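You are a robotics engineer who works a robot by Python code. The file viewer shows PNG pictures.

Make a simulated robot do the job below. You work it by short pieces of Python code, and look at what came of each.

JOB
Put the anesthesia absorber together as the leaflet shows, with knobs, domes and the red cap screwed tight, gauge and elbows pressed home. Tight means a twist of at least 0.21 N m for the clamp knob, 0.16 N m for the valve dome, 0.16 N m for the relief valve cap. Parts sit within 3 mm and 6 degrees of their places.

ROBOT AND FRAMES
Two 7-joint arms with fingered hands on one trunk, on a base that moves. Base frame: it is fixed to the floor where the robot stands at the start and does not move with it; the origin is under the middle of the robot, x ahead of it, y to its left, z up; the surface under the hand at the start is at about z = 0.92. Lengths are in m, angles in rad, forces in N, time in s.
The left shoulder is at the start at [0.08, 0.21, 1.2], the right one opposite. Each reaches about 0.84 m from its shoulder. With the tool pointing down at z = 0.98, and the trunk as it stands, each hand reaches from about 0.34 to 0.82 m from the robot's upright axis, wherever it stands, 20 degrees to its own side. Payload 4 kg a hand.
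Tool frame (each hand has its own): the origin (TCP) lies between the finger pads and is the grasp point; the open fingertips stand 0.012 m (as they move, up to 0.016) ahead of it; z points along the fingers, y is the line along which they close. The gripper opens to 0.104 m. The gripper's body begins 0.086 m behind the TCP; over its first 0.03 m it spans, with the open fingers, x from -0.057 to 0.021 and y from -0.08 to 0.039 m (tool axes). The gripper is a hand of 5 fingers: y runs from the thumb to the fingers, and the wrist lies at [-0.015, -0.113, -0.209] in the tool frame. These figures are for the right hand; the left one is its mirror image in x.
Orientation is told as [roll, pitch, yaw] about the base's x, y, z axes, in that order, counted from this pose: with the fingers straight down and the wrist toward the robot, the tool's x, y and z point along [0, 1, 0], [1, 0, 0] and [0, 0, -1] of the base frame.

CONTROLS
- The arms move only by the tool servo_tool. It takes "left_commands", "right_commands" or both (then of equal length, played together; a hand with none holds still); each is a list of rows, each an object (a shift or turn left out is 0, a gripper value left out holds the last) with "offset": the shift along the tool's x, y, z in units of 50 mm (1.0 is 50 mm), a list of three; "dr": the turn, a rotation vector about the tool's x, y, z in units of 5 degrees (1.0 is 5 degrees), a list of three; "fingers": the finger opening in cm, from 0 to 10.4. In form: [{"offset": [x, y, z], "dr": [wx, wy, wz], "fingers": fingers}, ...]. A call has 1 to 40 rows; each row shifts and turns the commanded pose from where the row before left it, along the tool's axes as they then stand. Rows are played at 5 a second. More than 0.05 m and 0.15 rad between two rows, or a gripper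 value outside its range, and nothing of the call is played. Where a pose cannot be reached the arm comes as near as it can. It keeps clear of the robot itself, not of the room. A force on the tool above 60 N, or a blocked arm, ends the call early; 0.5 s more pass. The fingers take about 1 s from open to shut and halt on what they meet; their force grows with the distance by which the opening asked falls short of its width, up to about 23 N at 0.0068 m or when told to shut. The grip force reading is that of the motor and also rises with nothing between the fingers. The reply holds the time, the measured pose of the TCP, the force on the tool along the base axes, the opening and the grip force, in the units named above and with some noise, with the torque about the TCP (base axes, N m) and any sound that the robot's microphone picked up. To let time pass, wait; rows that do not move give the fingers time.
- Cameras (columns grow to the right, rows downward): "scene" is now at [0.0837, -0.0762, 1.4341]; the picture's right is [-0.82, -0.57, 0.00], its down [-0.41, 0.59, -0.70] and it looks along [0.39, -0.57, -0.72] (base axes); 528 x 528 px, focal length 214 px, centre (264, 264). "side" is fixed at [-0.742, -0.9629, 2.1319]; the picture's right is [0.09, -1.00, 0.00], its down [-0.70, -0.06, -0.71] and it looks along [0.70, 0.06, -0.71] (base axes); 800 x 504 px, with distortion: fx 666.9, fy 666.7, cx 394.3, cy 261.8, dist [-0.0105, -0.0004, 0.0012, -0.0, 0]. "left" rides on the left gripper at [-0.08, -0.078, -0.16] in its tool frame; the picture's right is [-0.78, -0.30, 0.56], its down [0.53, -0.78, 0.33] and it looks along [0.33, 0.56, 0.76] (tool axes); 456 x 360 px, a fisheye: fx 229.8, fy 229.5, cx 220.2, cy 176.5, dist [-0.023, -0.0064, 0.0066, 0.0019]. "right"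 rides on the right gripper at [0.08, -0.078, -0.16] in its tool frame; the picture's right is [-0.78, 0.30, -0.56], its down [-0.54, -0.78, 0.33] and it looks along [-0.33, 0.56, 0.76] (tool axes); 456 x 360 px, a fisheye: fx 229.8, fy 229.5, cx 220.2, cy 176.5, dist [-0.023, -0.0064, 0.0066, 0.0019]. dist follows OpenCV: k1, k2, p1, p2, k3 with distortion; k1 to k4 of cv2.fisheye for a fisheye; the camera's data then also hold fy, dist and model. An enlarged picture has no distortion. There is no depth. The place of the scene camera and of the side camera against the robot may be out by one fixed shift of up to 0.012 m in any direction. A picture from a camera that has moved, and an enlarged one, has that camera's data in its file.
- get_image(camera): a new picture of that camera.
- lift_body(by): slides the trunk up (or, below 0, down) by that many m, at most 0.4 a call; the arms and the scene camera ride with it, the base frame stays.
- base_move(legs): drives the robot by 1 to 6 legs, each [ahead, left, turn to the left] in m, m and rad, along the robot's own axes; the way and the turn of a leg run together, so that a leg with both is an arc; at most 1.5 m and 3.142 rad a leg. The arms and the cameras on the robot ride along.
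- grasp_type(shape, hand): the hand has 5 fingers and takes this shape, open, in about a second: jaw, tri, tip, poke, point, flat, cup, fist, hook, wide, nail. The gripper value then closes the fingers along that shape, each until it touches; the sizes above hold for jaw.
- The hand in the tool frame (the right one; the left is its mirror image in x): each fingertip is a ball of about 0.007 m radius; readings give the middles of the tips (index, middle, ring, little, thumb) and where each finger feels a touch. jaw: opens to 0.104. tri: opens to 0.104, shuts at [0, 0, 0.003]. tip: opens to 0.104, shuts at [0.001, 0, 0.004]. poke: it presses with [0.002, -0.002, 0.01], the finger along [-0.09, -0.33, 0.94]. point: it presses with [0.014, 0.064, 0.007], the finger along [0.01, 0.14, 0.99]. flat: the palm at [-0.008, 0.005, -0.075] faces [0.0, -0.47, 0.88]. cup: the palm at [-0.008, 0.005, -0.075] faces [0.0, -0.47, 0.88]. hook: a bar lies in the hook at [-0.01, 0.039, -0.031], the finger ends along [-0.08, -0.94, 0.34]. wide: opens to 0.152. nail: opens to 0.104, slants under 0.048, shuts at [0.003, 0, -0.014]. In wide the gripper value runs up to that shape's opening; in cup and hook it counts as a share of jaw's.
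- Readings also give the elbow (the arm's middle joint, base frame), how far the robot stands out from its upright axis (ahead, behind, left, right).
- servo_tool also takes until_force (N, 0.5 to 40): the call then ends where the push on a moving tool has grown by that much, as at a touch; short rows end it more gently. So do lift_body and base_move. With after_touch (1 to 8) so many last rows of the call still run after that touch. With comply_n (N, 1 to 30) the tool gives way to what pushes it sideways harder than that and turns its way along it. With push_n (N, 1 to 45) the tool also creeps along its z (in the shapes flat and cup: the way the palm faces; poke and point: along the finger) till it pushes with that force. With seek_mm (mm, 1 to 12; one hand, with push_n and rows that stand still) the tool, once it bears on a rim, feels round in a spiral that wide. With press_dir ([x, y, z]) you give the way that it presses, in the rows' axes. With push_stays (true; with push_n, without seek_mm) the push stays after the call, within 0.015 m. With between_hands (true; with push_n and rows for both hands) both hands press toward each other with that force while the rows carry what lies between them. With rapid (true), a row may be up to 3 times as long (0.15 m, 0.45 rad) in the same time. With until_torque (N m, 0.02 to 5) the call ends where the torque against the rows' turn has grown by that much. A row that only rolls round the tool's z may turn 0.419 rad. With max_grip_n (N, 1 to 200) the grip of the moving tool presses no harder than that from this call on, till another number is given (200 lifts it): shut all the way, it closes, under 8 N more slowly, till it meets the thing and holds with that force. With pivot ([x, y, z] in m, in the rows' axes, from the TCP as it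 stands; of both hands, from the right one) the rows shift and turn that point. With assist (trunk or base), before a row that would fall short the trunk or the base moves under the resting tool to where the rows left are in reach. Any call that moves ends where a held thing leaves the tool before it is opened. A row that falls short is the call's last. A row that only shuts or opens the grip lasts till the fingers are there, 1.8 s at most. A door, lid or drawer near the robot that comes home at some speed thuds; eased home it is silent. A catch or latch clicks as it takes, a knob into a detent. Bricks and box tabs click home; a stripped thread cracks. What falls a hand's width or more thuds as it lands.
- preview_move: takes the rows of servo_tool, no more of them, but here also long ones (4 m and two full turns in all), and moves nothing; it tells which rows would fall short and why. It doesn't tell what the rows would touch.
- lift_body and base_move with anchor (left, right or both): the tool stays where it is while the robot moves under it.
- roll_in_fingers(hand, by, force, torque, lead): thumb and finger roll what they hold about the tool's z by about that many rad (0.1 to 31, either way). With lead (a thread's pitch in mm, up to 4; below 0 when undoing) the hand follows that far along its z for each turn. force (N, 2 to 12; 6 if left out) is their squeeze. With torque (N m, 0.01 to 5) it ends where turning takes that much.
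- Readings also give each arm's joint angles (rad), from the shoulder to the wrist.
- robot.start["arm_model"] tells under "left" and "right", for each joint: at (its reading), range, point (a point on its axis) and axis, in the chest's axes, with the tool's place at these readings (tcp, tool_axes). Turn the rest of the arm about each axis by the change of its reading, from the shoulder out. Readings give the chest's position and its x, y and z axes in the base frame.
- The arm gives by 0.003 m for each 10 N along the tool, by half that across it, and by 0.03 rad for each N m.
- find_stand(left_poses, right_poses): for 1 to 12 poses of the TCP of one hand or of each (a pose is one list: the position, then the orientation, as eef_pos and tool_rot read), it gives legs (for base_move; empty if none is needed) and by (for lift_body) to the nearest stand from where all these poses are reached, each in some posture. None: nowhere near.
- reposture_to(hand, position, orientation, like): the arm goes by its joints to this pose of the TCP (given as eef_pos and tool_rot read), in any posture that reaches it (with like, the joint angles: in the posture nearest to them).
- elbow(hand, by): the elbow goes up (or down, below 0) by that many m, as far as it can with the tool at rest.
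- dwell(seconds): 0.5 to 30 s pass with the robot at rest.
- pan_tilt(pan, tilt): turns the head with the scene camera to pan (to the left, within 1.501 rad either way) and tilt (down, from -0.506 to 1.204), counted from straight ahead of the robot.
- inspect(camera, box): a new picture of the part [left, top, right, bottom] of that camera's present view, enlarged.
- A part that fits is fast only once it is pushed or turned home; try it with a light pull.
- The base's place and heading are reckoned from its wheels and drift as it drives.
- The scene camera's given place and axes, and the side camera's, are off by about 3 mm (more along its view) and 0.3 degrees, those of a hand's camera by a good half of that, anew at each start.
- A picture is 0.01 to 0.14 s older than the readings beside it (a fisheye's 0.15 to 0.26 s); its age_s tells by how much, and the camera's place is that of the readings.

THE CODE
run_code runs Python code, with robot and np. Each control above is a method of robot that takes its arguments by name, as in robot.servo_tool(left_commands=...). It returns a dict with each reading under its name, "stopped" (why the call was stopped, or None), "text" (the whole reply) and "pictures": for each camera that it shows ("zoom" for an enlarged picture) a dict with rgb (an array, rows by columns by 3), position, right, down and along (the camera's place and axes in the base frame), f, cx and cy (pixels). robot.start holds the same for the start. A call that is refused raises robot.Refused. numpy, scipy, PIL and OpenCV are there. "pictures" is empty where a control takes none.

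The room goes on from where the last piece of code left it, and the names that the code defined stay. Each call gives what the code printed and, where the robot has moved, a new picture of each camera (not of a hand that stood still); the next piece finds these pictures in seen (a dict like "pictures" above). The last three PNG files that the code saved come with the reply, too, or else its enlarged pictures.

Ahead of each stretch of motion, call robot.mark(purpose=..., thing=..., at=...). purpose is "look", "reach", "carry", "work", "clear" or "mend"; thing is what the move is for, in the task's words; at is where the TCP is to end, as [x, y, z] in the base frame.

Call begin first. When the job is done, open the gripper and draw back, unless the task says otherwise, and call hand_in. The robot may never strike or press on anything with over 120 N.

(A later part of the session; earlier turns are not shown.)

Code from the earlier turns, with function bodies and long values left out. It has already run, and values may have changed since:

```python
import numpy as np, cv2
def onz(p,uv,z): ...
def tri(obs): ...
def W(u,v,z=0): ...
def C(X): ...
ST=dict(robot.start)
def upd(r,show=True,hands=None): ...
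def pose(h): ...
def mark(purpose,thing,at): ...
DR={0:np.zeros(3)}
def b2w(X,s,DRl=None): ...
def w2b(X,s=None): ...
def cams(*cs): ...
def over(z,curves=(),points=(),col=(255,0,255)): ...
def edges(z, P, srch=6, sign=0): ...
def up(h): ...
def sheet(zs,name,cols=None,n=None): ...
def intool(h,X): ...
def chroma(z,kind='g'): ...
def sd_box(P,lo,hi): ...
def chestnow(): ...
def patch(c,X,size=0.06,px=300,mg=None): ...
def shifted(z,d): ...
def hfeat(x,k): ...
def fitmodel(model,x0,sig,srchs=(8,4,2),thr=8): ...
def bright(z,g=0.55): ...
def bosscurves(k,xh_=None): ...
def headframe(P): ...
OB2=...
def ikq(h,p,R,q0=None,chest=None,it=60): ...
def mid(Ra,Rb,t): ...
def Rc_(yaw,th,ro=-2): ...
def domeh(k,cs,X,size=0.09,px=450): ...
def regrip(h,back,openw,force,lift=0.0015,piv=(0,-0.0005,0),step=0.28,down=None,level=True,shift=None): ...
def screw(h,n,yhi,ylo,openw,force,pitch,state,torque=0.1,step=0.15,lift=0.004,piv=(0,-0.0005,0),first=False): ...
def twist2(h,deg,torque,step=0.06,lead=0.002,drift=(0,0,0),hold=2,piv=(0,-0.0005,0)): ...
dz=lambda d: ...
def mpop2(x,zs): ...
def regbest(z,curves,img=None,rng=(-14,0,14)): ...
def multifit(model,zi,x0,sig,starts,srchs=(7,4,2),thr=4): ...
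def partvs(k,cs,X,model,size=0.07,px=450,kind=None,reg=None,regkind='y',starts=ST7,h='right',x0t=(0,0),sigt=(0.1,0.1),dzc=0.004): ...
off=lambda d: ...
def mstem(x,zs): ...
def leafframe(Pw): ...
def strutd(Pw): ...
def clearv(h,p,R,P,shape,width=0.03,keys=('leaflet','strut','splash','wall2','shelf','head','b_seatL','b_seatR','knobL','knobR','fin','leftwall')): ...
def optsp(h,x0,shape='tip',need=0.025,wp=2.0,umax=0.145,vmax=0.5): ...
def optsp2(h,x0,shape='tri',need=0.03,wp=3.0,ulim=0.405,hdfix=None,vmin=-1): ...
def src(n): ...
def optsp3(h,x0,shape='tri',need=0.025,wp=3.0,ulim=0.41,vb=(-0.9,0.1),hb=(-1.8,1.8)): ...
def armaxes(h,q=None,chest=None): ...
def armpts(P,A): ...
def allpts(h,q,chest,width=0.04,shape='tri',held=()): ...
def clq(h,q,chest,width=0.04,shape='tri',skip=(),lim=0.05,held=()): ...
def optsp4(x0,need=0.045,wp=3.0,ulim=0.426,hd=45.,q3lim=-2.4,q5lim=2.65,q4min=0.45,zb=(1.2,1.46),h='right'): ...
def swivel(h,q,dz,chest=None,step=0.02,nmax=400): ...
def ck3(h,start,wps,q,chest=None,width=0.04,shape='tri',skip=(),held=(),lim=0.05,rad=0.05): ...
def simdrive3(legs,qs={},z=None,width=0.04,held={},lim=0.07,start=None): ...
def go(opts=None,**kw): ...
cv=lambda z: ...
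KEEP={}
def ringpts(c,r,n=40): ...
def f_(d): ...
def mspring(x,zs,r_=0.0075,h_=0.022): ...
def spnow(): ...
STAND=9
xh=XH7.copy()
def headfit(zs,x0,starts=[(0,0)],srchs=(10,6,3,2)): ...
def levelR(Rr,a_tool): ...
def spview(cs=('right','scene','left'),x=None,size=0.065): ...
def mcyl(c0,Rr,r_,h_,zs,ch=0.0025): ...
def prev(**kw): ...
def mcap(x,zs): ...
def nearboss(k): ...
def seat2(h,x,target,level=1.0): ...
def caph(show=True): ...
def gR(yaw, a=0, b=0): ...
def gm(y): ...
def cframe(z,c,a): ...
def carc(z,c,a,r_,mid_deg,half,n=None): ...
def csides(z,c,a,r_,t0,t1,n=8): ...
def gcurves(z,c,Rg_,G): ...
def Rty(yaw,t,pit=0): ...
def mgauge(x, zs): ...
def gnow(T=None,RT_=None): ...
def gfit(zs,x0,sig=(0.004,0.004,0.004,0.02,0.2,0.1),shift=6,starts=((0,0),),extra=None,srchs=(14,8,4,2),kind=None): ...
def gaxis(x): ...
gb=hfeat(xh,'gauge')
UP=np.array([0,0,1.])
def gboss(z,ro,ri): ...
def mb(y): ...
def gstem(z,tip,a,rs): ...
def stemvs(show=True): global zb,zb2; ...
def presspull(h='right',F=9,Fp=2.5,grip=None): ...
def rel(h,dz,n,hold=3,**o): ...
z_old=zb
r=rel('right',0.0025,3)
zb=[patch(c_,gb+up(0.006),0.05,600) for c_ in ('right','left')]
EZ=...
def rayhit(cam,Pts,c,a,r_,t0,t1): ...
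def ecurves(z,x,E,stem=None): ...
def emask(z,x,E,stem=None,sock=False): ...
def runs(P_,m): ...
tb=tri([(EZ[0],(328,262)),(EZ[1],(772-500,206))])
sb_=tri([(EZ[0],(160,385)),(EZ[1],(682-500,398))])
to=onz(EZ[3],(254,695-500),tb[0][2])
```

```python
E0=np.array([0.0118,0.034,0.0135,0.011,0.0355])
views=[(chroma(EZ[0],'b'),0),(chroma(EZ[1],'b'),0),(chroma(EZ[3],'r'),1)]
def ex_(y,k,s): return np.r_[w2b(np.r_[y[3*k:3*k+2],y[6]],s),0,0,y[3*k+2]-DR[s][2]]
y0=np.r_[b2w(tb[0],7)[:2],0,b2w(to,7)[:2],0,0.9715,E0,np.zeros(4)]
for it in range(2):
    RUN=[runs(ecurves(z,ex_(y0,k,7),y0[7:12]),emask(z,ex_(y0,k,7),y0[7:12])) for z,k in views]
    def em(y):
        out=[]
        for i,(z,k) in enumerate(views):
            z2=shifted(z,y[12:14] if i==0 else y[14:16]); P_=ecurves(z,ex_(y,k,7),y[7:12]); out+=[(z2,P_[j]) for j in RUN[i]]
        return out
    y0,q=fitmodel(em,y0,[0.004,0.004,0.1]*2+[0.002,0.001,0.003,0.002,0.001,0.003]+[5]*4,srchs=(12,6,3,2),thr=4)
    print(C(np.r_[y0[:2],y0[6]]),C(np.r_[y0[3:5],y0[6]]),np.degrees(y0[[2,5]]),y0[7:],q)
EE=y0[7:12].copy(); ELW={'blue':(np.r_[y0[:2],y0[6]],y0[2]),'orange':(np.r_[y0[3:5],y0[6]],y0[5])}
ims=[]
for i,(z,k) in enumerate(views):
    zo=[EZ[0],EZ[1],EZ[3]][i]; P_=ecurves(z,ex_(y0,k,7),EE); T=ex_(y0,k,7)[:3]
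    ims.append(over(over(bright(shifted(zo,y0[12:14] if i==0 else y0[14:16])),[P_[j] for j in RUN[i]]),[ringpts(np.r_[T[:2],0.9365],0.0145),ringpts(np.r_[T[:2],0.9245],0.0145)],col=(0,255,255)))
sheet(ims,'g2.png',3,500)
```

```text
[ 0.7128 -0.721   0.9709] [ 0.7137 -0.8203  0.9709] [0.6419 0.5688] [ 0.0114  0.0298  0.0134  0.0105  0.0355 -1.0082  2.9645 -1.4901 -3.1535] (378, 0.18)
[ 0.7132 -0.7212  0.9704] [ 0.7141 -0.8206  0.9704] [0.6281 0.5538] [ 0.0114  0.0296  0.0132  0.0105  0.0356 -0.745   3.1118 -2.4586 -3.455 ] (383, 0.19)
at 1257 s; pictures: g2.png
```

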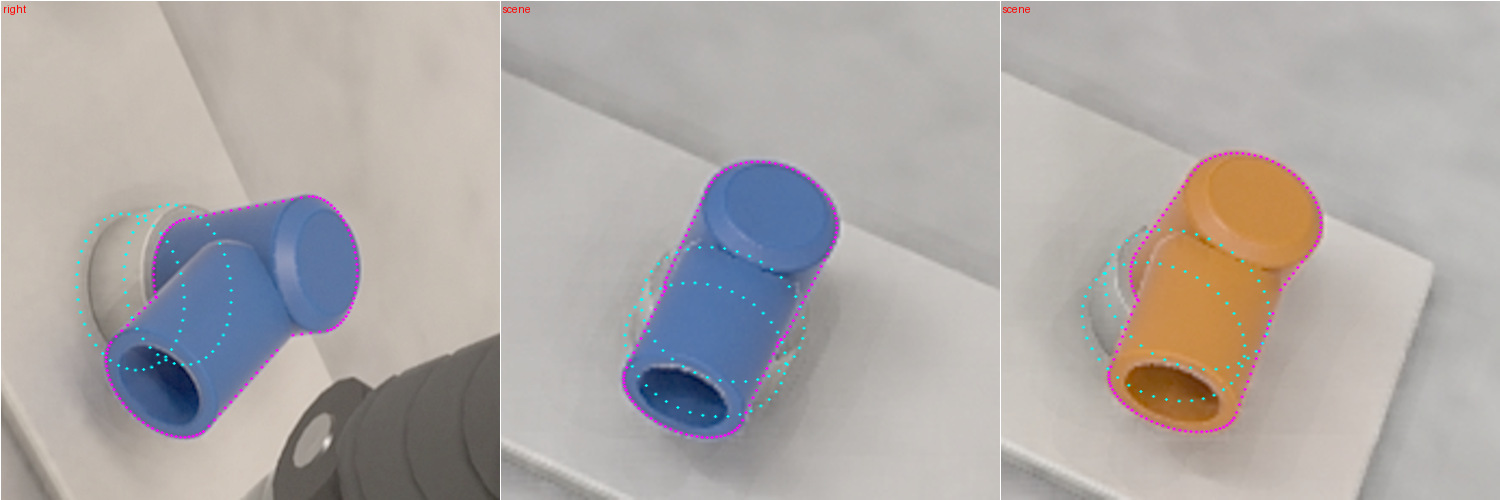

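```python
OB2.pop('gauge',None)
OB2['gaugeon']=lambda P:sd_box(headframe(P),[-0.085,0.039,0],[-0.035,0.0585,0.073])
def egrip(T,yaw,s=0.006,dz=0.0):
    R__=Rc_(90+np.degrees(yaw),0,0); f=-gR(yaw)[:,1]; return T-up(EE[2]+dz)+f*s-R__@np.array([0,-0.0008,0.0035]),R__
qn=np.array(ST['right_joint angles'])
for k in ('blue','orange'):
    T=w2b(ELW[k][0]); yw=ELW[k][1]-DR[STAND][2]; print(k,C(T),np.degrees(yw))
    for nm_,(p_,R__) in (('pick',egrip(T,yw)),('home',egrip(hfeat(xh,k)+up(EE[1]),xh[5])),('hover',egrip(hfeat(xh,k)+up(EE[1]+0.025),xh[5]))):
        q,e=ikq('right',p_,R__,qn); print('  ',nm_,C(p_).round(3),q.round(2),'%.4f'%e,clq('right',q,chestnow(),0.038,skip=('can','head','elbB' if k=='blue' else 'elbO','b_'+k),lim=0.03))
T=w2b(ELW['blue'][0]); pgE,Rg=egrip(T,ELW['blue'][1]-DR[STAND][2]); ph=pgE+up(0.033); pn,Rn=pose('right')
wps=[(pn+up(0.052),Rn),(W(0.665,-0.42,1.185),Rc_(30,0,0)),(W(0.70,-0.62,1.14),Rc_(75,0,0)),(ph+up(0.05),Rg),(ph,Rg)]
q=ck3('right',(pn,Rn),wps,qn,width=0.04,lim=0.04,rad=0.03)
prev(right=wps,v=0.035,w=0.12,rad=0.03); print(ph)
```

```text
blue [ 0.7337 -0.6961  0.9704] 2.745025888974575
   pick [ 0.728 -0.696  0.961] [ 1.11  0.33 -0.19  1.29  0.7  -1.58 -1.5 ] 0.0000 {'board': (0.024, 'tips')}
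   home [ 0.534 -0.262  1.12 ] [ 0.1   0.91 -0.52  1.05  0.57 -1.23 -0.23] 0.0000 {'b_seatL': (0.009, 'thumb')}
   hover [ 0.534 -0.262  1.145] [ 0.09  0.94 -0.5   1.07  0.57 -1.29 -0.22] 0.0000 {'b_seatL': (0.021, 'tips')}
orange [ 0.7382 -0.7954  0.9704] 2.6707096288628724
   pick [ 0.732 -0.795  0.961] [ 1.24  0.37 -0.01  1.24  0.64 -1.75 -1.75] 0.0000 {'board': (0.024, 'tips')}
   home [ 0.545 -0.47   1.119] [ 0.53  0.38 -0.49  1.85  0.53 -1.61 -0.44] 0.0000 {'b_seatR': (0.001, 'index')}
   hover [ 0.545 -0.47   1.144] [ 0.51  0.44 -0.48  1.88  0.56 -1.68 -0.39] 0.0000 {'b_seatR': (0.016, 'tips')}
right ikerr 0.0000 q [ 1.1   0.35 -0.17  1.38  0.71 -1.66 -1.44] min [-0.04  0.35 -0.39  1.01 -0.33 -1.78 -1.44] max [ 1.1   0.99 -0.17  1.86  0.73 -1.57  1.28] [('gaugeon', (0.008, 'curl', 0.0)), ('elbB', (0.013, 'tips', 0.97)), ('b_seatL', (0.033, 'tips', 0.0)), ('b_gauge', (0.035, 'tips', 0.0))]
every row is in reach
right fingertips at the last pose, as now bent (base frame): [[0.293, -0.945, 0.99], [0.309, -0.953, 0.99], [0.316, -0.976, 1.059], [0.326, -0.982, 1.065], [0.289, -0.974, 0.991]]
[ 0.2945 -0.9626  0.9937]
at 1257 s; pictures: scene, side
```

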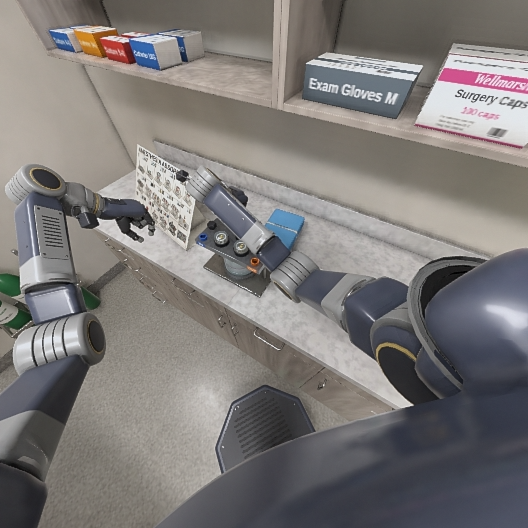

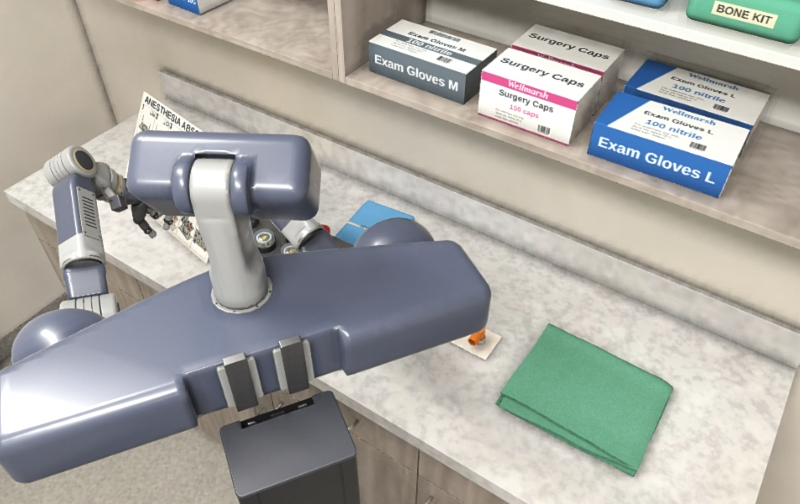

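```python
mark('clear','gauge',pn+up(0.05))
r=robot.servo_tool(right_commands=[{'offset':[float(a) for a in Rn.T@up(-0.0018)/0.05]},{'fingers':4.0}]); upd(r,False); print(ST['right_gripper_width'],r.get('heard'))
mark('reach','blue elbow',pgE)
go(None,right=wps,v=0.035,w=0.12,rad=0.03,hold=2)
def efit(zs,x0,kind,sig=(0.004,0.004,0.003,0.05,0.05,0.1),shift=None,stem=None,srchs=(12,6,3,2),starts=((0,0,0),),fixz=False):
    zi=[chroma(z,kind) for z in zs]; best=None; n=len(zs)
    RUN=[runs(ecurves(z,x0,EE,stem),emask(z,x0,EE,stem)) for z in zs]
    def mod(y):
        out=[]
        for i,z in enumerate(zi):
            z2=shifted(z,y[6+2*i:8+2*i]) if shift else z; P_=ecurves(z,y[:6],EE,stem); out+=[(z2,P_[j]) for j in RUN[i]]
        return out
    for s in starts:
        y0=np.r_[x0,np.zeros(2*n if shift else 0)]; y0[:3]+=W(*s)/1000
        y,q=fitmodel(mod,y0,list(sig)+([shift]*(2*n) if shift else []),srchs=srchs,thr=4)
        sc=np.concatenate([np.minimum(edges(z,P_,1.5)[2],30) for z,P_ in mod(y)]).mean()
        if best is None or sc>best[0]: best=(sc,y,q)
    y=best[1]; print(C(y[:3]),np.degrees(y[3:6]).round(1),y[6:].round(1),best[2],round(best[0],1))
    ims=[over(bright(shifted(z,y[6+2*i:8+2*i]) if shift else z),[ecurves(z,y[:6],EE,stem)[j] for j in RUN[i]]) for i,z in enumerate(zs)]
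    return y[:6],ims
cams('right','scene','left')
xe,ims=efit([patch('right',T-up(0.015),0.09,500)],np.r_[T,0,0,np.radians(2.7)],'b',sig=(0.004,0.004,1e-5,1e-4,1e-4,0.1))
zz=[patch(c_,gb+up(0.03),0.1,500) for c_ in ('scene','left')]
xg,z3=gfit(zz,np.r_[gb+up(0.0358),0,0,xh[5]],shift=3,srchs=(8,4,2)); print('gauge vs boss',C(xg[:3]-gb)*1000,np.degrees(xg[5]-xh[5]))
sheet(ims+[over(bright(z),[P_ for _,P_ in mgauge(xg,[z])]) for z in z3],'g2.png',3,500)
```

```text
0.0378 None
t=1263.1 stopped=None
 right uvz=[ 0.7283 -0.6973  0.9924] rpy=[-0.1 -0.3 92.6] w=0.0378 gf=0.2 F=[-0.6, 0.7, -0.1] T=[-0.02, 0.0, 0.0] q=[ 1.09  0.35 -0.15  1.37  0.7  -1.65 -1.45] el=[ 0.458 -0.84   1.14 ]
 | left_mean force: [-0.06, -0.14, -0.18]
 | right_mean force: [-0.22, 0.1, -0.31]
 | right joints allow a turn about the tool's z of: [4.538, -2.269]
   right err uvz mm [ 0.7 -1.7 -1.3] deg [ 0.35 -0.04 -0.1 ]
[ 0.7346 -0.6977  0.9704] [ 0.  -0.   1.9] [] (120, 0.2) 21.7
[ 0.649  -0.3008  1.1381] [-0.   0.4  2.9] [-0.7 -1.2  1.2 -0.4] (228, 0.12) 29.7
gauge vs boss [ 1.6113 -0.1372 37.0709] -0.1972647482235395
at 1263 s; pictures: scene, right, side, g2.png
```

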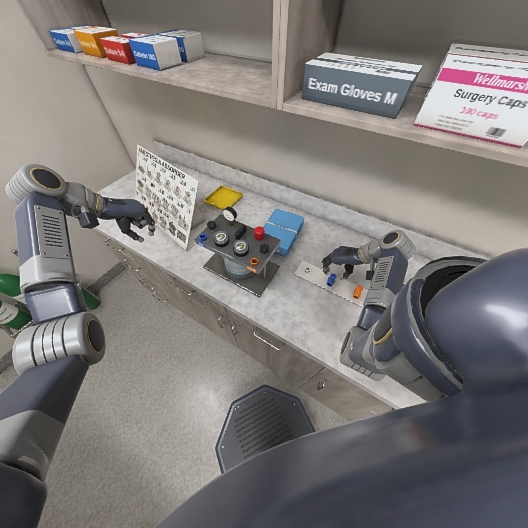

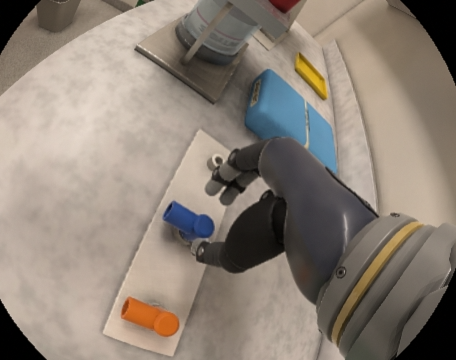

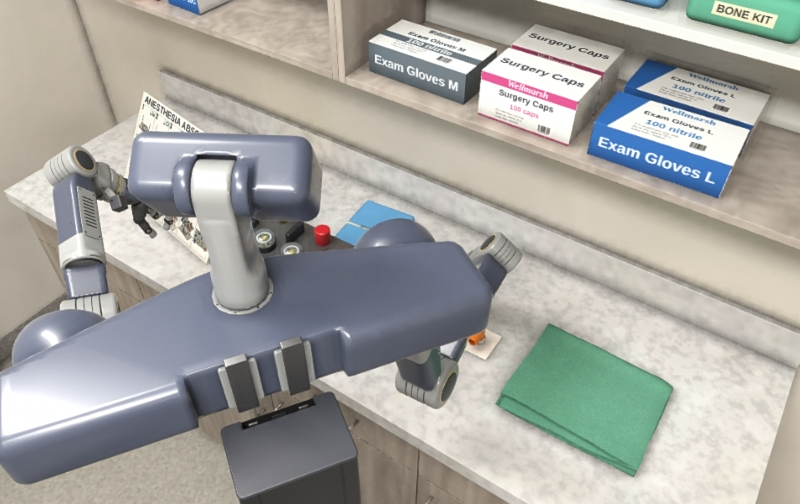

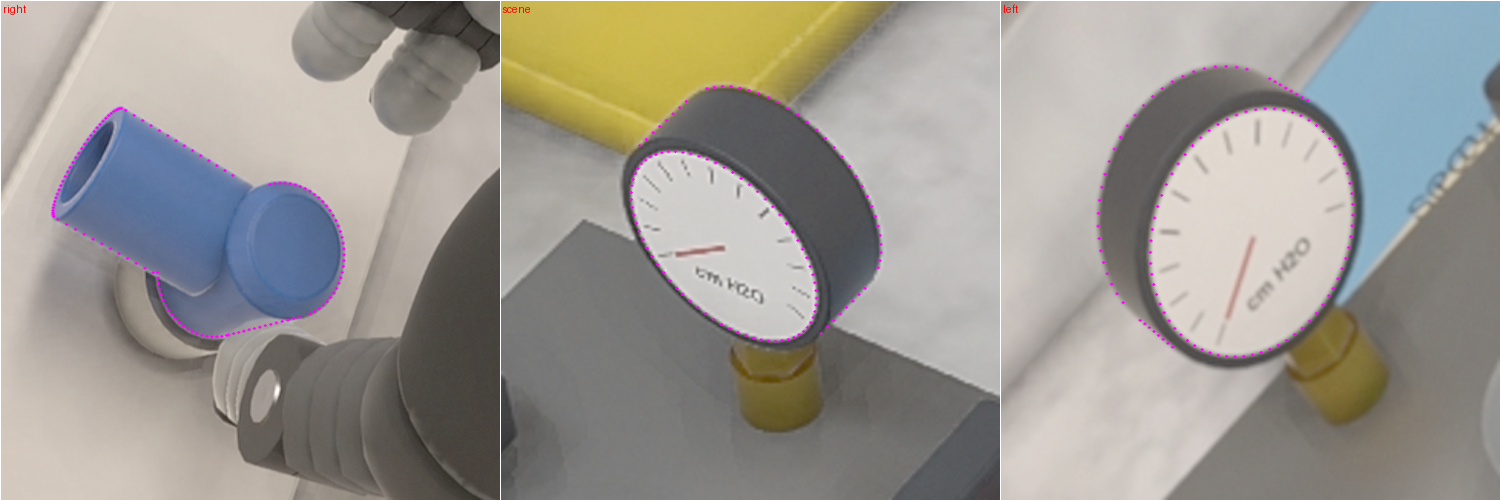

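```python
T=W(0.7343,-0.6973,0.9704); ye=np.radians(2.3); pgE,Rg=egrip(T,ye)
go({'until_force':3.5},right=[(pgE+up(0.024),Rg),(pgE,Rg)],v=0.008,rad=0.004,hold=2)
def enow():
    p_,R__=pose('right'); Rw=R__@eRT; upv=C(Rw[:,2]); bk=C(Rw[:,1]); return np.r_[p_+R__@eT,-upv[1],upv[0],np.arctan2(bk[1],bk[0])]
if ST['stopped'] is None:
    r=robot.servo_tool(right_commands=[{'fingers':0}],max_grip_n=8); upd(r,hands=['right']); print(ST['right_fingertips'])
    eT=intool('right',T); eRT=pose('right')[1].T@gR(ye); print(eT)
    pn,Rn=pose('right'); mark('carry','blue elbow',hfeat(xh,'blue')+up(0.02))
    go({'until_force':7},right=[(pn+up(0.035),Rn)],v=0.006,hold=1)
cams('right','scene'); x=enow()
zz=[patch(c_,x[:3]-up(0.018),0.09,550) for c_ in ('right','scene')]
xe,ims=efit(zz,x,'b',shift=4,sig=(0.002,0.002,0.002,0.1,0.1,0.1)); sheet(ims,'g2.png',2,550); print(intool('right',xe[:3]))
```

```text
t=1265.2 stopped=None
 right uvz=[ 0.7286 -0.6951  0.9599] rpy=[ 0.1  0.1 92.4] w=0.0378 gf=0.1 F=[0.7, -1.0, 0.3] T=[0.02, 0.02, -0.01] q=[ 1.08  0.33 -0.15  1.29  0.69 -1.57 -1.5 ] el=[ 0.447 -0.839  1.138]
 | left_mean force: [-0.07, 0.09, 0.11]
 | right_mean force: [0.36, 0.41, -0.13]
 | right joints allow a turn about the tool's z of: [4.363, -2.094]
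   right err uvz mm [ 0.3  1.7 -0.8] deg [-0.12  0.05  0.06]
t=1266.9 stopped=None
 right uvz=[ 0.7289 -0.6949  0.9595] rpy=[ 0.1  0.1 92.4] w=0.0168 gf=7.8 F=[0.8, 0.1, 0.1] T=[0.0, 0.01, 0.0] q=[ 1.08  0.33 -0.15  1.28  0.69 -1.57 -1.5 ] el=[ 0.447 -0.839  1.138]
 | left_mean force: [-0.12, -0.04, 0.09]
 | right_mean force: [0.05, -0.05, 0.23]
 | right_touch: [[0.0092, 0.0096, 0.0046], [-0.0086, 0.0112, 0.0036], -, -, [-0.0012, -0.0116, 0.0025]]
 | right joints allow a turn about the tool's z of: [4.363, -2.094]
[[0.0094, 0.0137, 0.0045], [-0.0094, 0.0152, 0.0041], [-0.0251, -0.0069, -0.0611], [-0.0352, -0.0062, -0.0663], [-0.0005, -0.0165, 0.0035]]
[-0.0052 -0.0027 -0.0109]
t=1269.1 stopped=None
 right uvz=[ 0.7291 -0.6955  0.9951] rpy=[ 0.1  0.1 92.4] w=0.0168 gf=8.4 F=[0.0, 0.3, 0.7] T=[0.01, -0.01, -0.01] q=[ 1.08  0.35 -0.14  1.38  0.7  -1.66 -1.44] el=[ 0.455 -0.838  1.138]
 | right_touch: [[0.0084, 0.0085, 0.0046], [-0.0079, 0.0114, 0.0037], -, -, [-0.0003, -0.0122, 0.0029]]
 | right joints allow a turn about the tool's z of: [4.538, -2.269]
   right err uvz mm [ 0.1 -0.6  0.6] deg [ 0. -0.  0.]
[ 0.7353 -0.6954  1.0037] [-2.4  0.1  2.6] [ 2.8  1.7 -3.2  2. ] (203, 0.23) 18.2
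[-0.0062 -0.0001 -0.0086]
at 1269 s; pictures: scene, right, side, g2.png
```

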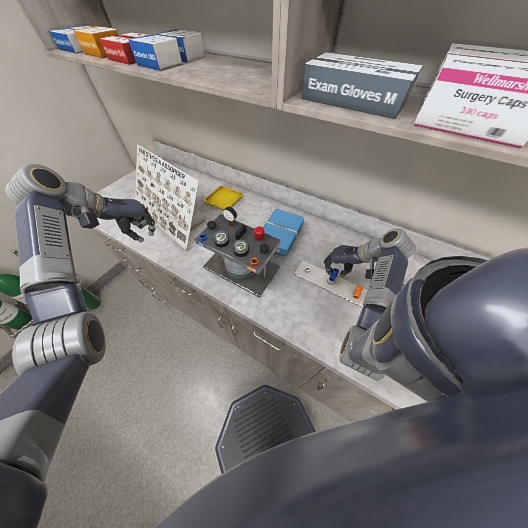

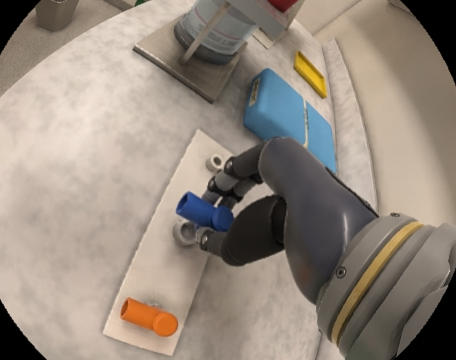

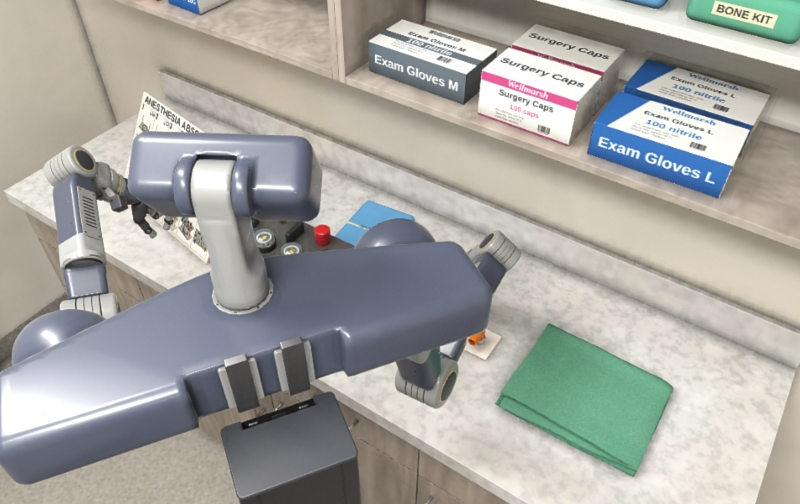

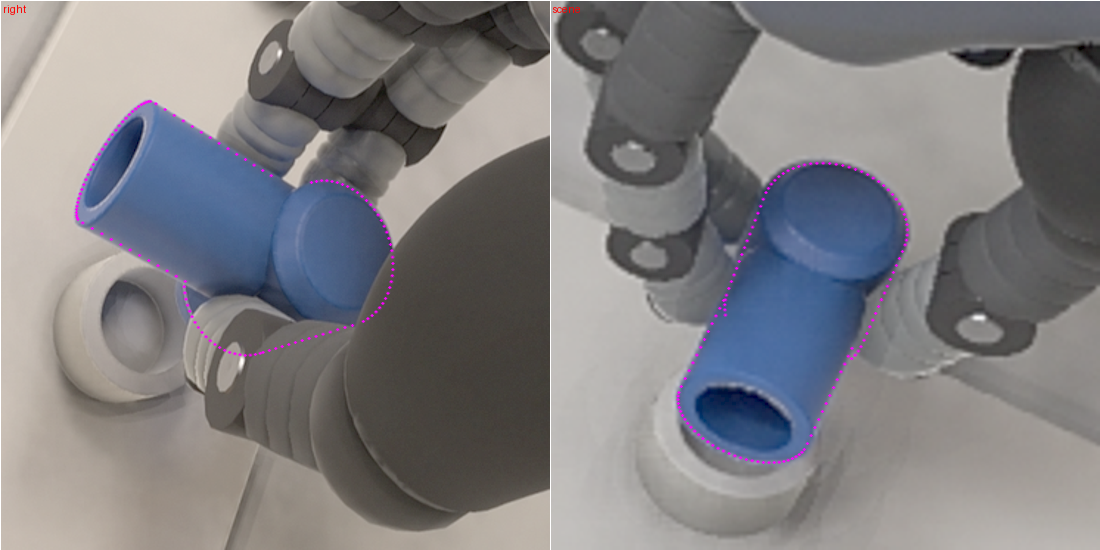

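```python
pn,Rn=pose('right'); eT=intool('right',xe[:3]); eRT=Rn.T@gR(xe[5],xe[3],xe[4]); bb=hfeat(xh,'blue')
Rp=gR(xh[5])@eRT.T; ph=bb+up(0.051)-Rp@eT
def heldE(): return [(eT+eRT@np.array(a),r_) for a,r_ in (((0,0,-0.012),0.012),((0,0,-0.024),0.012),((0,0,-0.034),0.01),((0,-0.014,-0.013),0.011),((0,-0.027,-0.013),0.012))]
_,_,_,XL,rL_,_=allpts('left',np.array(ST['left_joint angles']),chestnow(),0.016,'tip')
OB2['lefthand']=lambda P:(np.linalg.norm(P[:,None]-XL[None],axis=2)-rL_[None]).min(1)
wps=[(pn+W(-0.01,0.005,0.09),Rn),(W(0.635,-0.57,1.185),mid(Rn,Rp,0.5)),(W(0.555,-0.35,1.188),Rp),(ph+W(0.002,-0.004,0.035),Rp),(ph,Rp)]
q=ck3('right',(pn,Rn),wps,np.array(ST['right_joint angles']),width=0.02,held=heldE(),lim=0.07,rad=0.04,skip=('elbB','can','head','counter','board'))
prev(right=wps,v=0.035,w=0.12,rad=0.04); print(ph)
```

```text
right ikerr 0.0000 q [ 0.07  0.89 -0.43  1.11  0.52 -1.27 -0.25] min [ 0.07  0.36 -0.43  1.11  0.52 -1.93 -1.43] max [ 1.08  0.93 -0.14  1.87  0.77 -1.27 -0.23] [('b_blue', (0.007, 'held', 0.98)), ('b_seatL', (0.023, 'held', 0.86)), ('b_seatR', (0.028, 'held', 0.66)), ('knobL', (0.03, 'held', 0.98)), ('knobR', (0.038, 'held', 0.55)), ('fin', (0.044, 'held', 0.73)), ('capon', (0.049, 'held', 0.61)), ('rodL', (0.049, 'held', 0.98)), ('shelf', (0.055, 'wrist', 0.36)), ('gaugeon', (0.059, 'curl', 0.98)), ('rodR', (0.062, 'held', 0.57)), ('b_orange', (0.062, 'held', 0.61)), ('elbO', (0.065, 'thumb', 0.0)), ('b_apl', (0.067, 'held', 0.61))]
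every row is in reach
right fingertips at the last pose, as now bent (base frame): [[0.335, -0.472, 1.138], [0.352, -0.478, 1.138], [0.355, -0.506, 1.207], [0.366, -0.513, 1.211], [0.329, -0.504, 1.138]]
[ 0.3372 -0.4893  1.1424]
at 1269 s; pictures: scene, side
```

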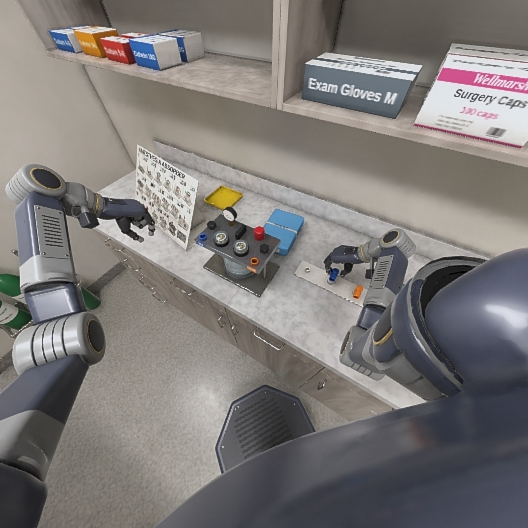

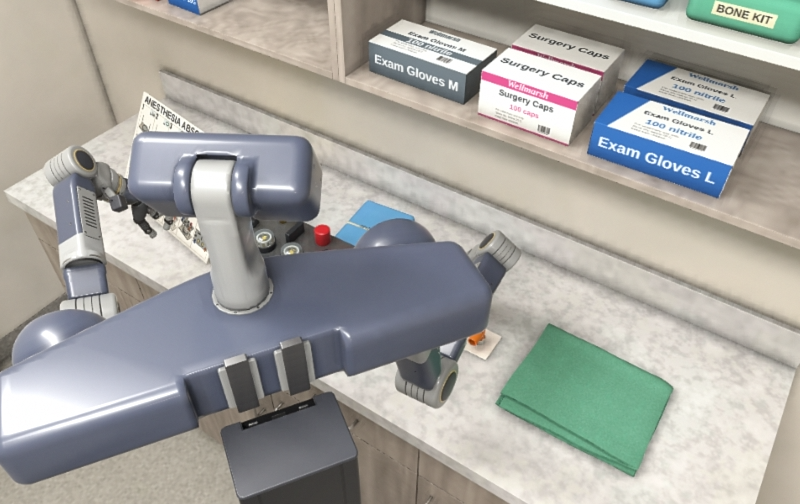

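```python
go(None,right=wps,v=0.03,w=0.12,rad=0.04,hold=3)
cams('right','scene','left'); x=enow()
zz=[patch(c_,bb+up(0.022),0.085,600) for c_ in ('right','scene','left')]
sheet([over(over(bright(z),[ecurves(z,x,EE,(0.0093,0.012))[emask(z,x,EE,(0.0093,0.012))]]),bosscurves('blue')(z),col=(0,255,255)) for z in zz],'g2.png',3,600)
for z in zz:
    d=C(np.array(z['position'])-bb); print(z['cam'],np.linalg.norm(d).round(3),np.degrees(np.arctan2(d[1],d[0])).round(),np.degrees(np.arcsin(d[2]/np.linalg.norm(d))).round())
```

```text
t=1274.4 stopped=None
 right uvz=[ 0.5328 -0.2608  1.1412] rpy=[-0.1 -2.2 92.9] w=0.0162 gf=5.7 F=[0.2, -0.8, 0.5] T=[-0.01, 0.01, -0.01] q=[ 0.06  0.89 -0.43  1.11  0.51 -1.26 -0.24] el=[ 0.505 -0.655  1.228]
 | left_mean force: [-0.14, 0.12, -0.39]
 | right_mean force: [-0.27, 0.18, -0.15]
 | right_touch: [[0.0083, 0.0091, 0.0038], [-0.0081, 0.0109, 0.0039], -, -, [-0.0015, -0.0128, 0.0026]]
 | right joints allow a turn about the tool's z of: [1.92, -1.047]
   right err uvz mm [-0.7  1.1 -1.2] deg [-0.09  0.04  0.06]
right 0.235 -133.0 59.0
scene 0.767 -124.0 45.0
left 0.336 179.0 47.0
at 1274 s; pictures: scene, right, side, g2.png
```

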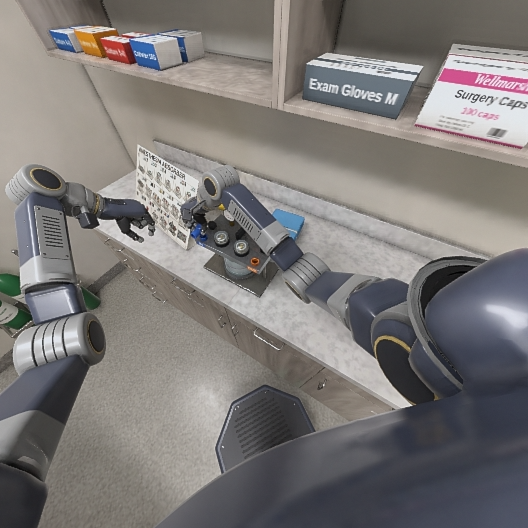

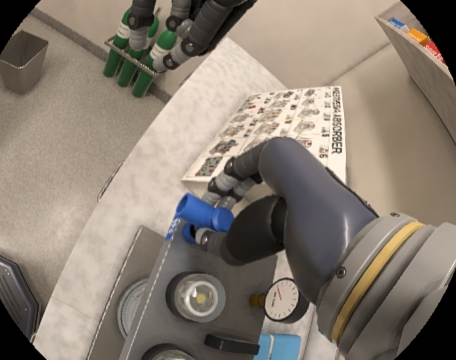

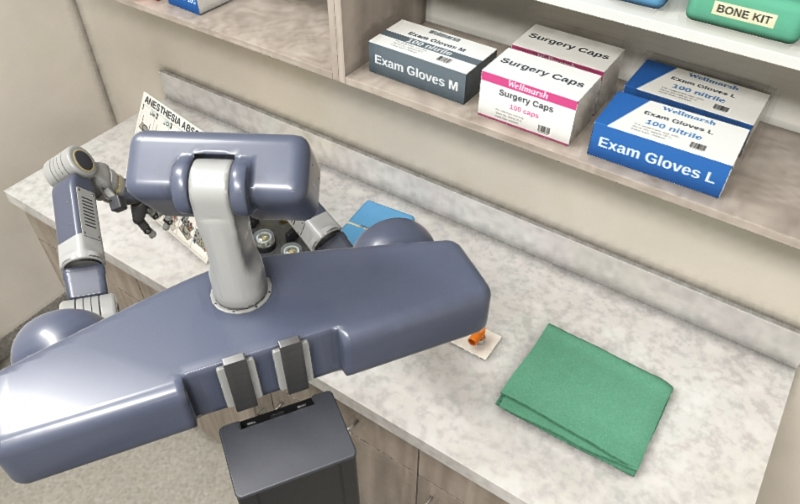

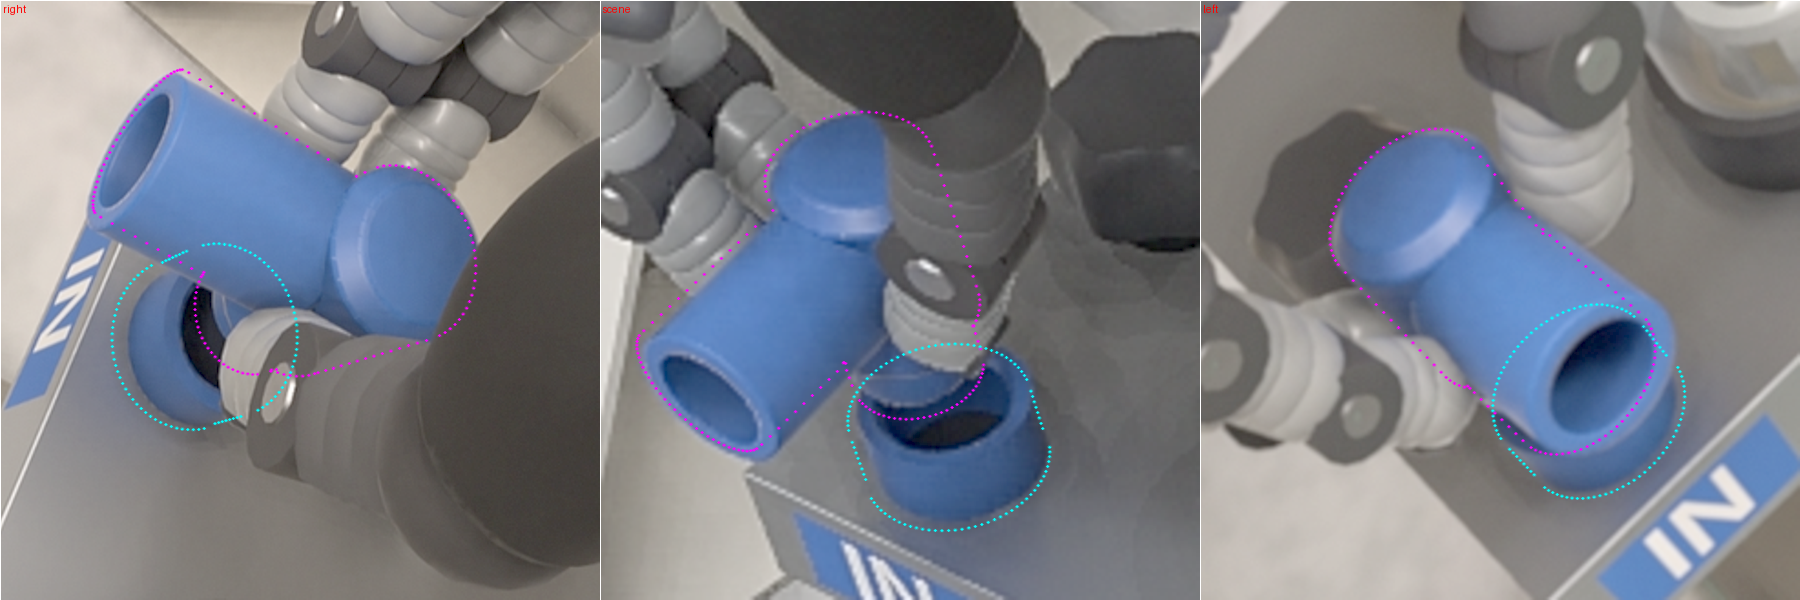

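```python
def portc(z,k,ro,ri,h_=0.011,inner=70):
    c=hfeat(xh,k); return [carc(z,c-up(h_),UP,ro,0,80)]+csides(z,c,UP,ro,-h_+0.001,-0.001,8)+([carc(z,c,UP,ri,0,inner)] if inner else [])
ob=hfeat(xh,'orange'); zo=[patch(c_,ob,0.05,500) for c_ in ('scene','left')]
def mo_(y):
    out=[]
    for i,z in enumerate(zo):
        z2=shifted(z,y[2*i:2*i+2]); zc=chroma(z2,'r'); out+=[(zc,P_) for P_ in portc(z,'orange',y[4],y[5],y[6],0)+[carc(z,ob,UP,y[4],180,80)]]+[(z2,carc(z,ob,UP,y[5],0,178))]
    return out
y,q=fitmodel(mo_,[0,0,0,0,0.0124,0.0095,0.011],[12]*4+[0.001,0.001,0.002],srchs=(14,8,4,2),thr=3); print(y,q); PO=y[4:].copy()
sheet([over(bright(shifted(z,y[2*i:2*i+2])),portc(z,'orange',*PO,178)+[carc(z,ob,UP,PO[0],180,80)],col=(0,255,255)) for i,z in enumerate(zo)]+[bright(patch(c_,bb+up(0.008),0.045,500)) for c_ in ('scene','right')],'g2.png',2,500)
```

```text
[ -1.1936 -13.0634  -3.4316   4.2941   0.0128   0.0091   0.0103] (267, 0.11)
at 1274 s; pictures: g2.png
```

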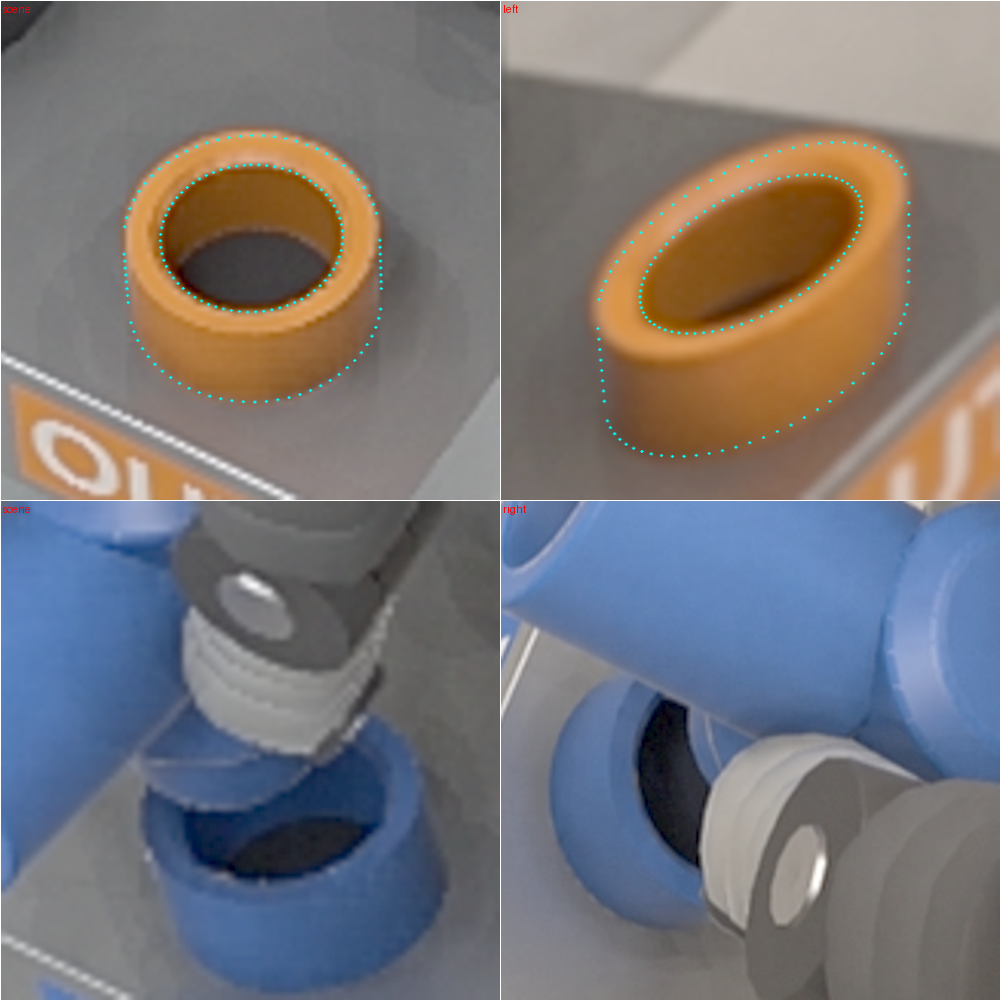

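```python
PO=np.array([0.0126,0.0091,0.0105]); ESTEM=(0.0087,0.010)
def portreg(z,k,kind,inner=True,rng=(-12,0,12)):
    zc=chroma(z,kind); best=None
    def mm(d): return [(shifted(zc,d),P_) for P_ in portc(z,k,*PO,0)]+([(shifted(z,d),carc(z,hfeat(xh,k),UP,PO[1],0,70))] if inner else [])
    for a in rng:
        for b in rng:
            d,q=fitmodel(mm,[a,b],[15,15],srchs=(8,4,2),thr=4); sc=np.concatenate([np.minimum(edges(z_,P_,1.5)[2],40) for z_,P_ in mm(d)]).mean()
            if best is None or sc>best[0]: best=(sc,d,q)
    print('  shift',z['cam'],best[1].round(1),best[2],round(best[0],1)); return shifted(z,best[1])
def elbvs(k,kind,cs=('right','scene','left'),inner=(True,True,False),dz=0.022,starts=[(0,0,0),(0,0,2),(0,0,-2),(-1.5,0,0),(1.5,0,0),(0,1.5,0),(0,-1.5,0)],reg=None):
    global zE
    cams(*cs); x=enow(); c=hfeat(xh,k); zE=[patch(c_,c+up(dz),0.085,600) for c_ in cs]
    zE=[portreg(z,k,kind,i_) if not reg or reg[j] is None else shifted(z,np.array(reg[j])) for j,(z,i_) in enumerate(zip(zE,inner))]
    xe,ims=efit(zE,x,kind,sig=(0.003,0.003,0.003,0.1,0.1,0.1),starts=starts,srchs=(10,5,3,2))
    Rg_=gR(xe[5],xe[3],xe[4]); tip=xe[:3]-Rg_[:,2]*(EE[1]+ESTEM[1]); print('tip vs port',(C(tip-c)*1000).round(1),'yaw vs head %.1f'%np.degrees(xe[5]-xh[5]),'in tool',intool('right',xe[:3]))
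    sheet([over(over(im,portc(z,k,*PO),col=(0,255,255)),[carc(z,tip,Rg_[:,2],ESTEM[0],0,70)],col=(255,255,0)) for im,z in zip(ims,zE)],'g2.png',3,600); return xe,tip
xe,tip=elbvs('blue','b')
```

```text
shift right [10.1  2.6] (61, 0.21) 24.6
  shift scene [ 4.9 -4.2] (76, 0.27) 21.5
  shift left [-1.2 -0.4] (40, 0.06) 14.8
[ 0.5371 -0.2616  1.1503] [-2.3 -1.   4.6] [] (298, 0.27) 14.2
tip vs port [-1.8 -1.1 10.7] yaw vs head 1.5 in tool [-0.0043 -0.0007 -0.0091]
at 1274 s; pictures: g2.png
```

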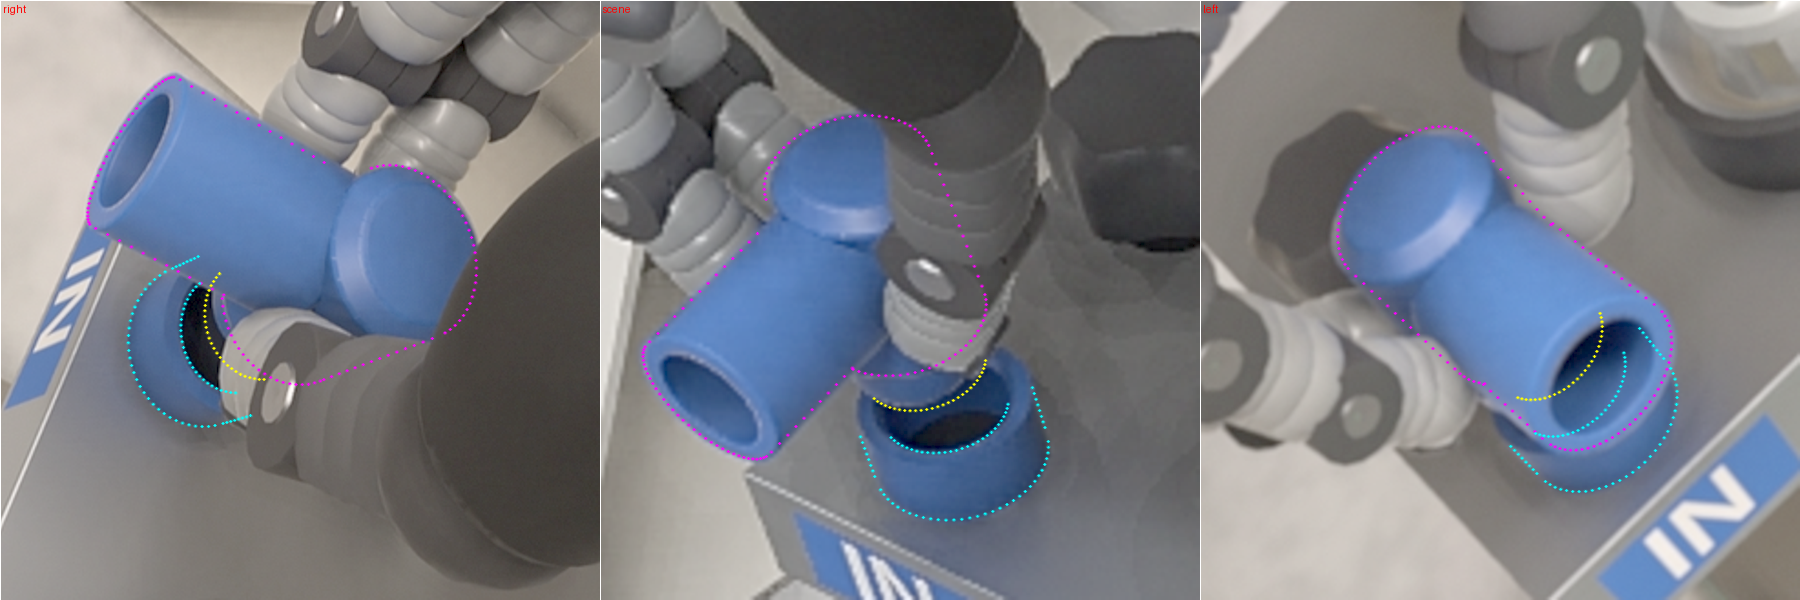

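```python
def efit2(zs,x0,kind,free=True,g0=(0.0077,0.0093,0.0093),srchs=(7,4,2)):
    zi=[chroma(z,kind) for z in zs]; RUN=[runs(ecurves(z,x0,EE),emask(z,x0,EE)) for z in zs]
    def extra(z,y):
        Rg_=gR(y[5],y[3],y[4]); a=Rg_[:,2]; f=-Rg_[:,1]; T=y[:3]; rh,rt,Ls_=y[6:9]
        out=[carc(z,T-a*EE[2]+f*EE[4],f,rh,0,178,50),carc(z,T,a,rt,0,70)]
        if z['cam']!='left': out.append(carc(z,T-a*(EE[1]+Ls_),a,ESTEM[0],0,45,24))
        return out
    def mod(y):
        out=[]
        for i,z in enumerate(zs):
            P_=ecurves(z,y[:6],EE); out+=[(zi[i],P_[j]) for j in RUN[i]]+[(z,P2) for P2 in extra(z,y)]
        return out
    s=[0.0005,0.0005,0.002] if free else [1e-5]*3
    y,q=fitmodel(mod,np.r_[x0,g0],[0.003]*3+[0.1]*3+s,srchs=srchs,thr=4); print(C(y[:3]),np.degrees(y[3:6]).round(1),y[6:],q)
    return y,[over(bright(z),[ecurves(z,y[:6],EE)[j] for j in RUN[i]]+extra(z,y)) for i,z in enumerate(zs)]
y,ims=efit2(zE,xe,'b'); Rg_=gR(y[5],y[3],y[4]); tip=y[:3]-Rg_[:,2]*(EE[1]+y[8]); print('tip',C(tip-bb)*1000)
sheet(ims,'g2.png',3,600)
```

```text
[ 0.5378 -0.2617  1.1496] [0.6 0.3 5.5] [0.0079 0.0086 0.0092] (532, 0.33)
tip [-2.0999  0.7805 10.7273]
at 1274 s; pictures: g2.png
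```

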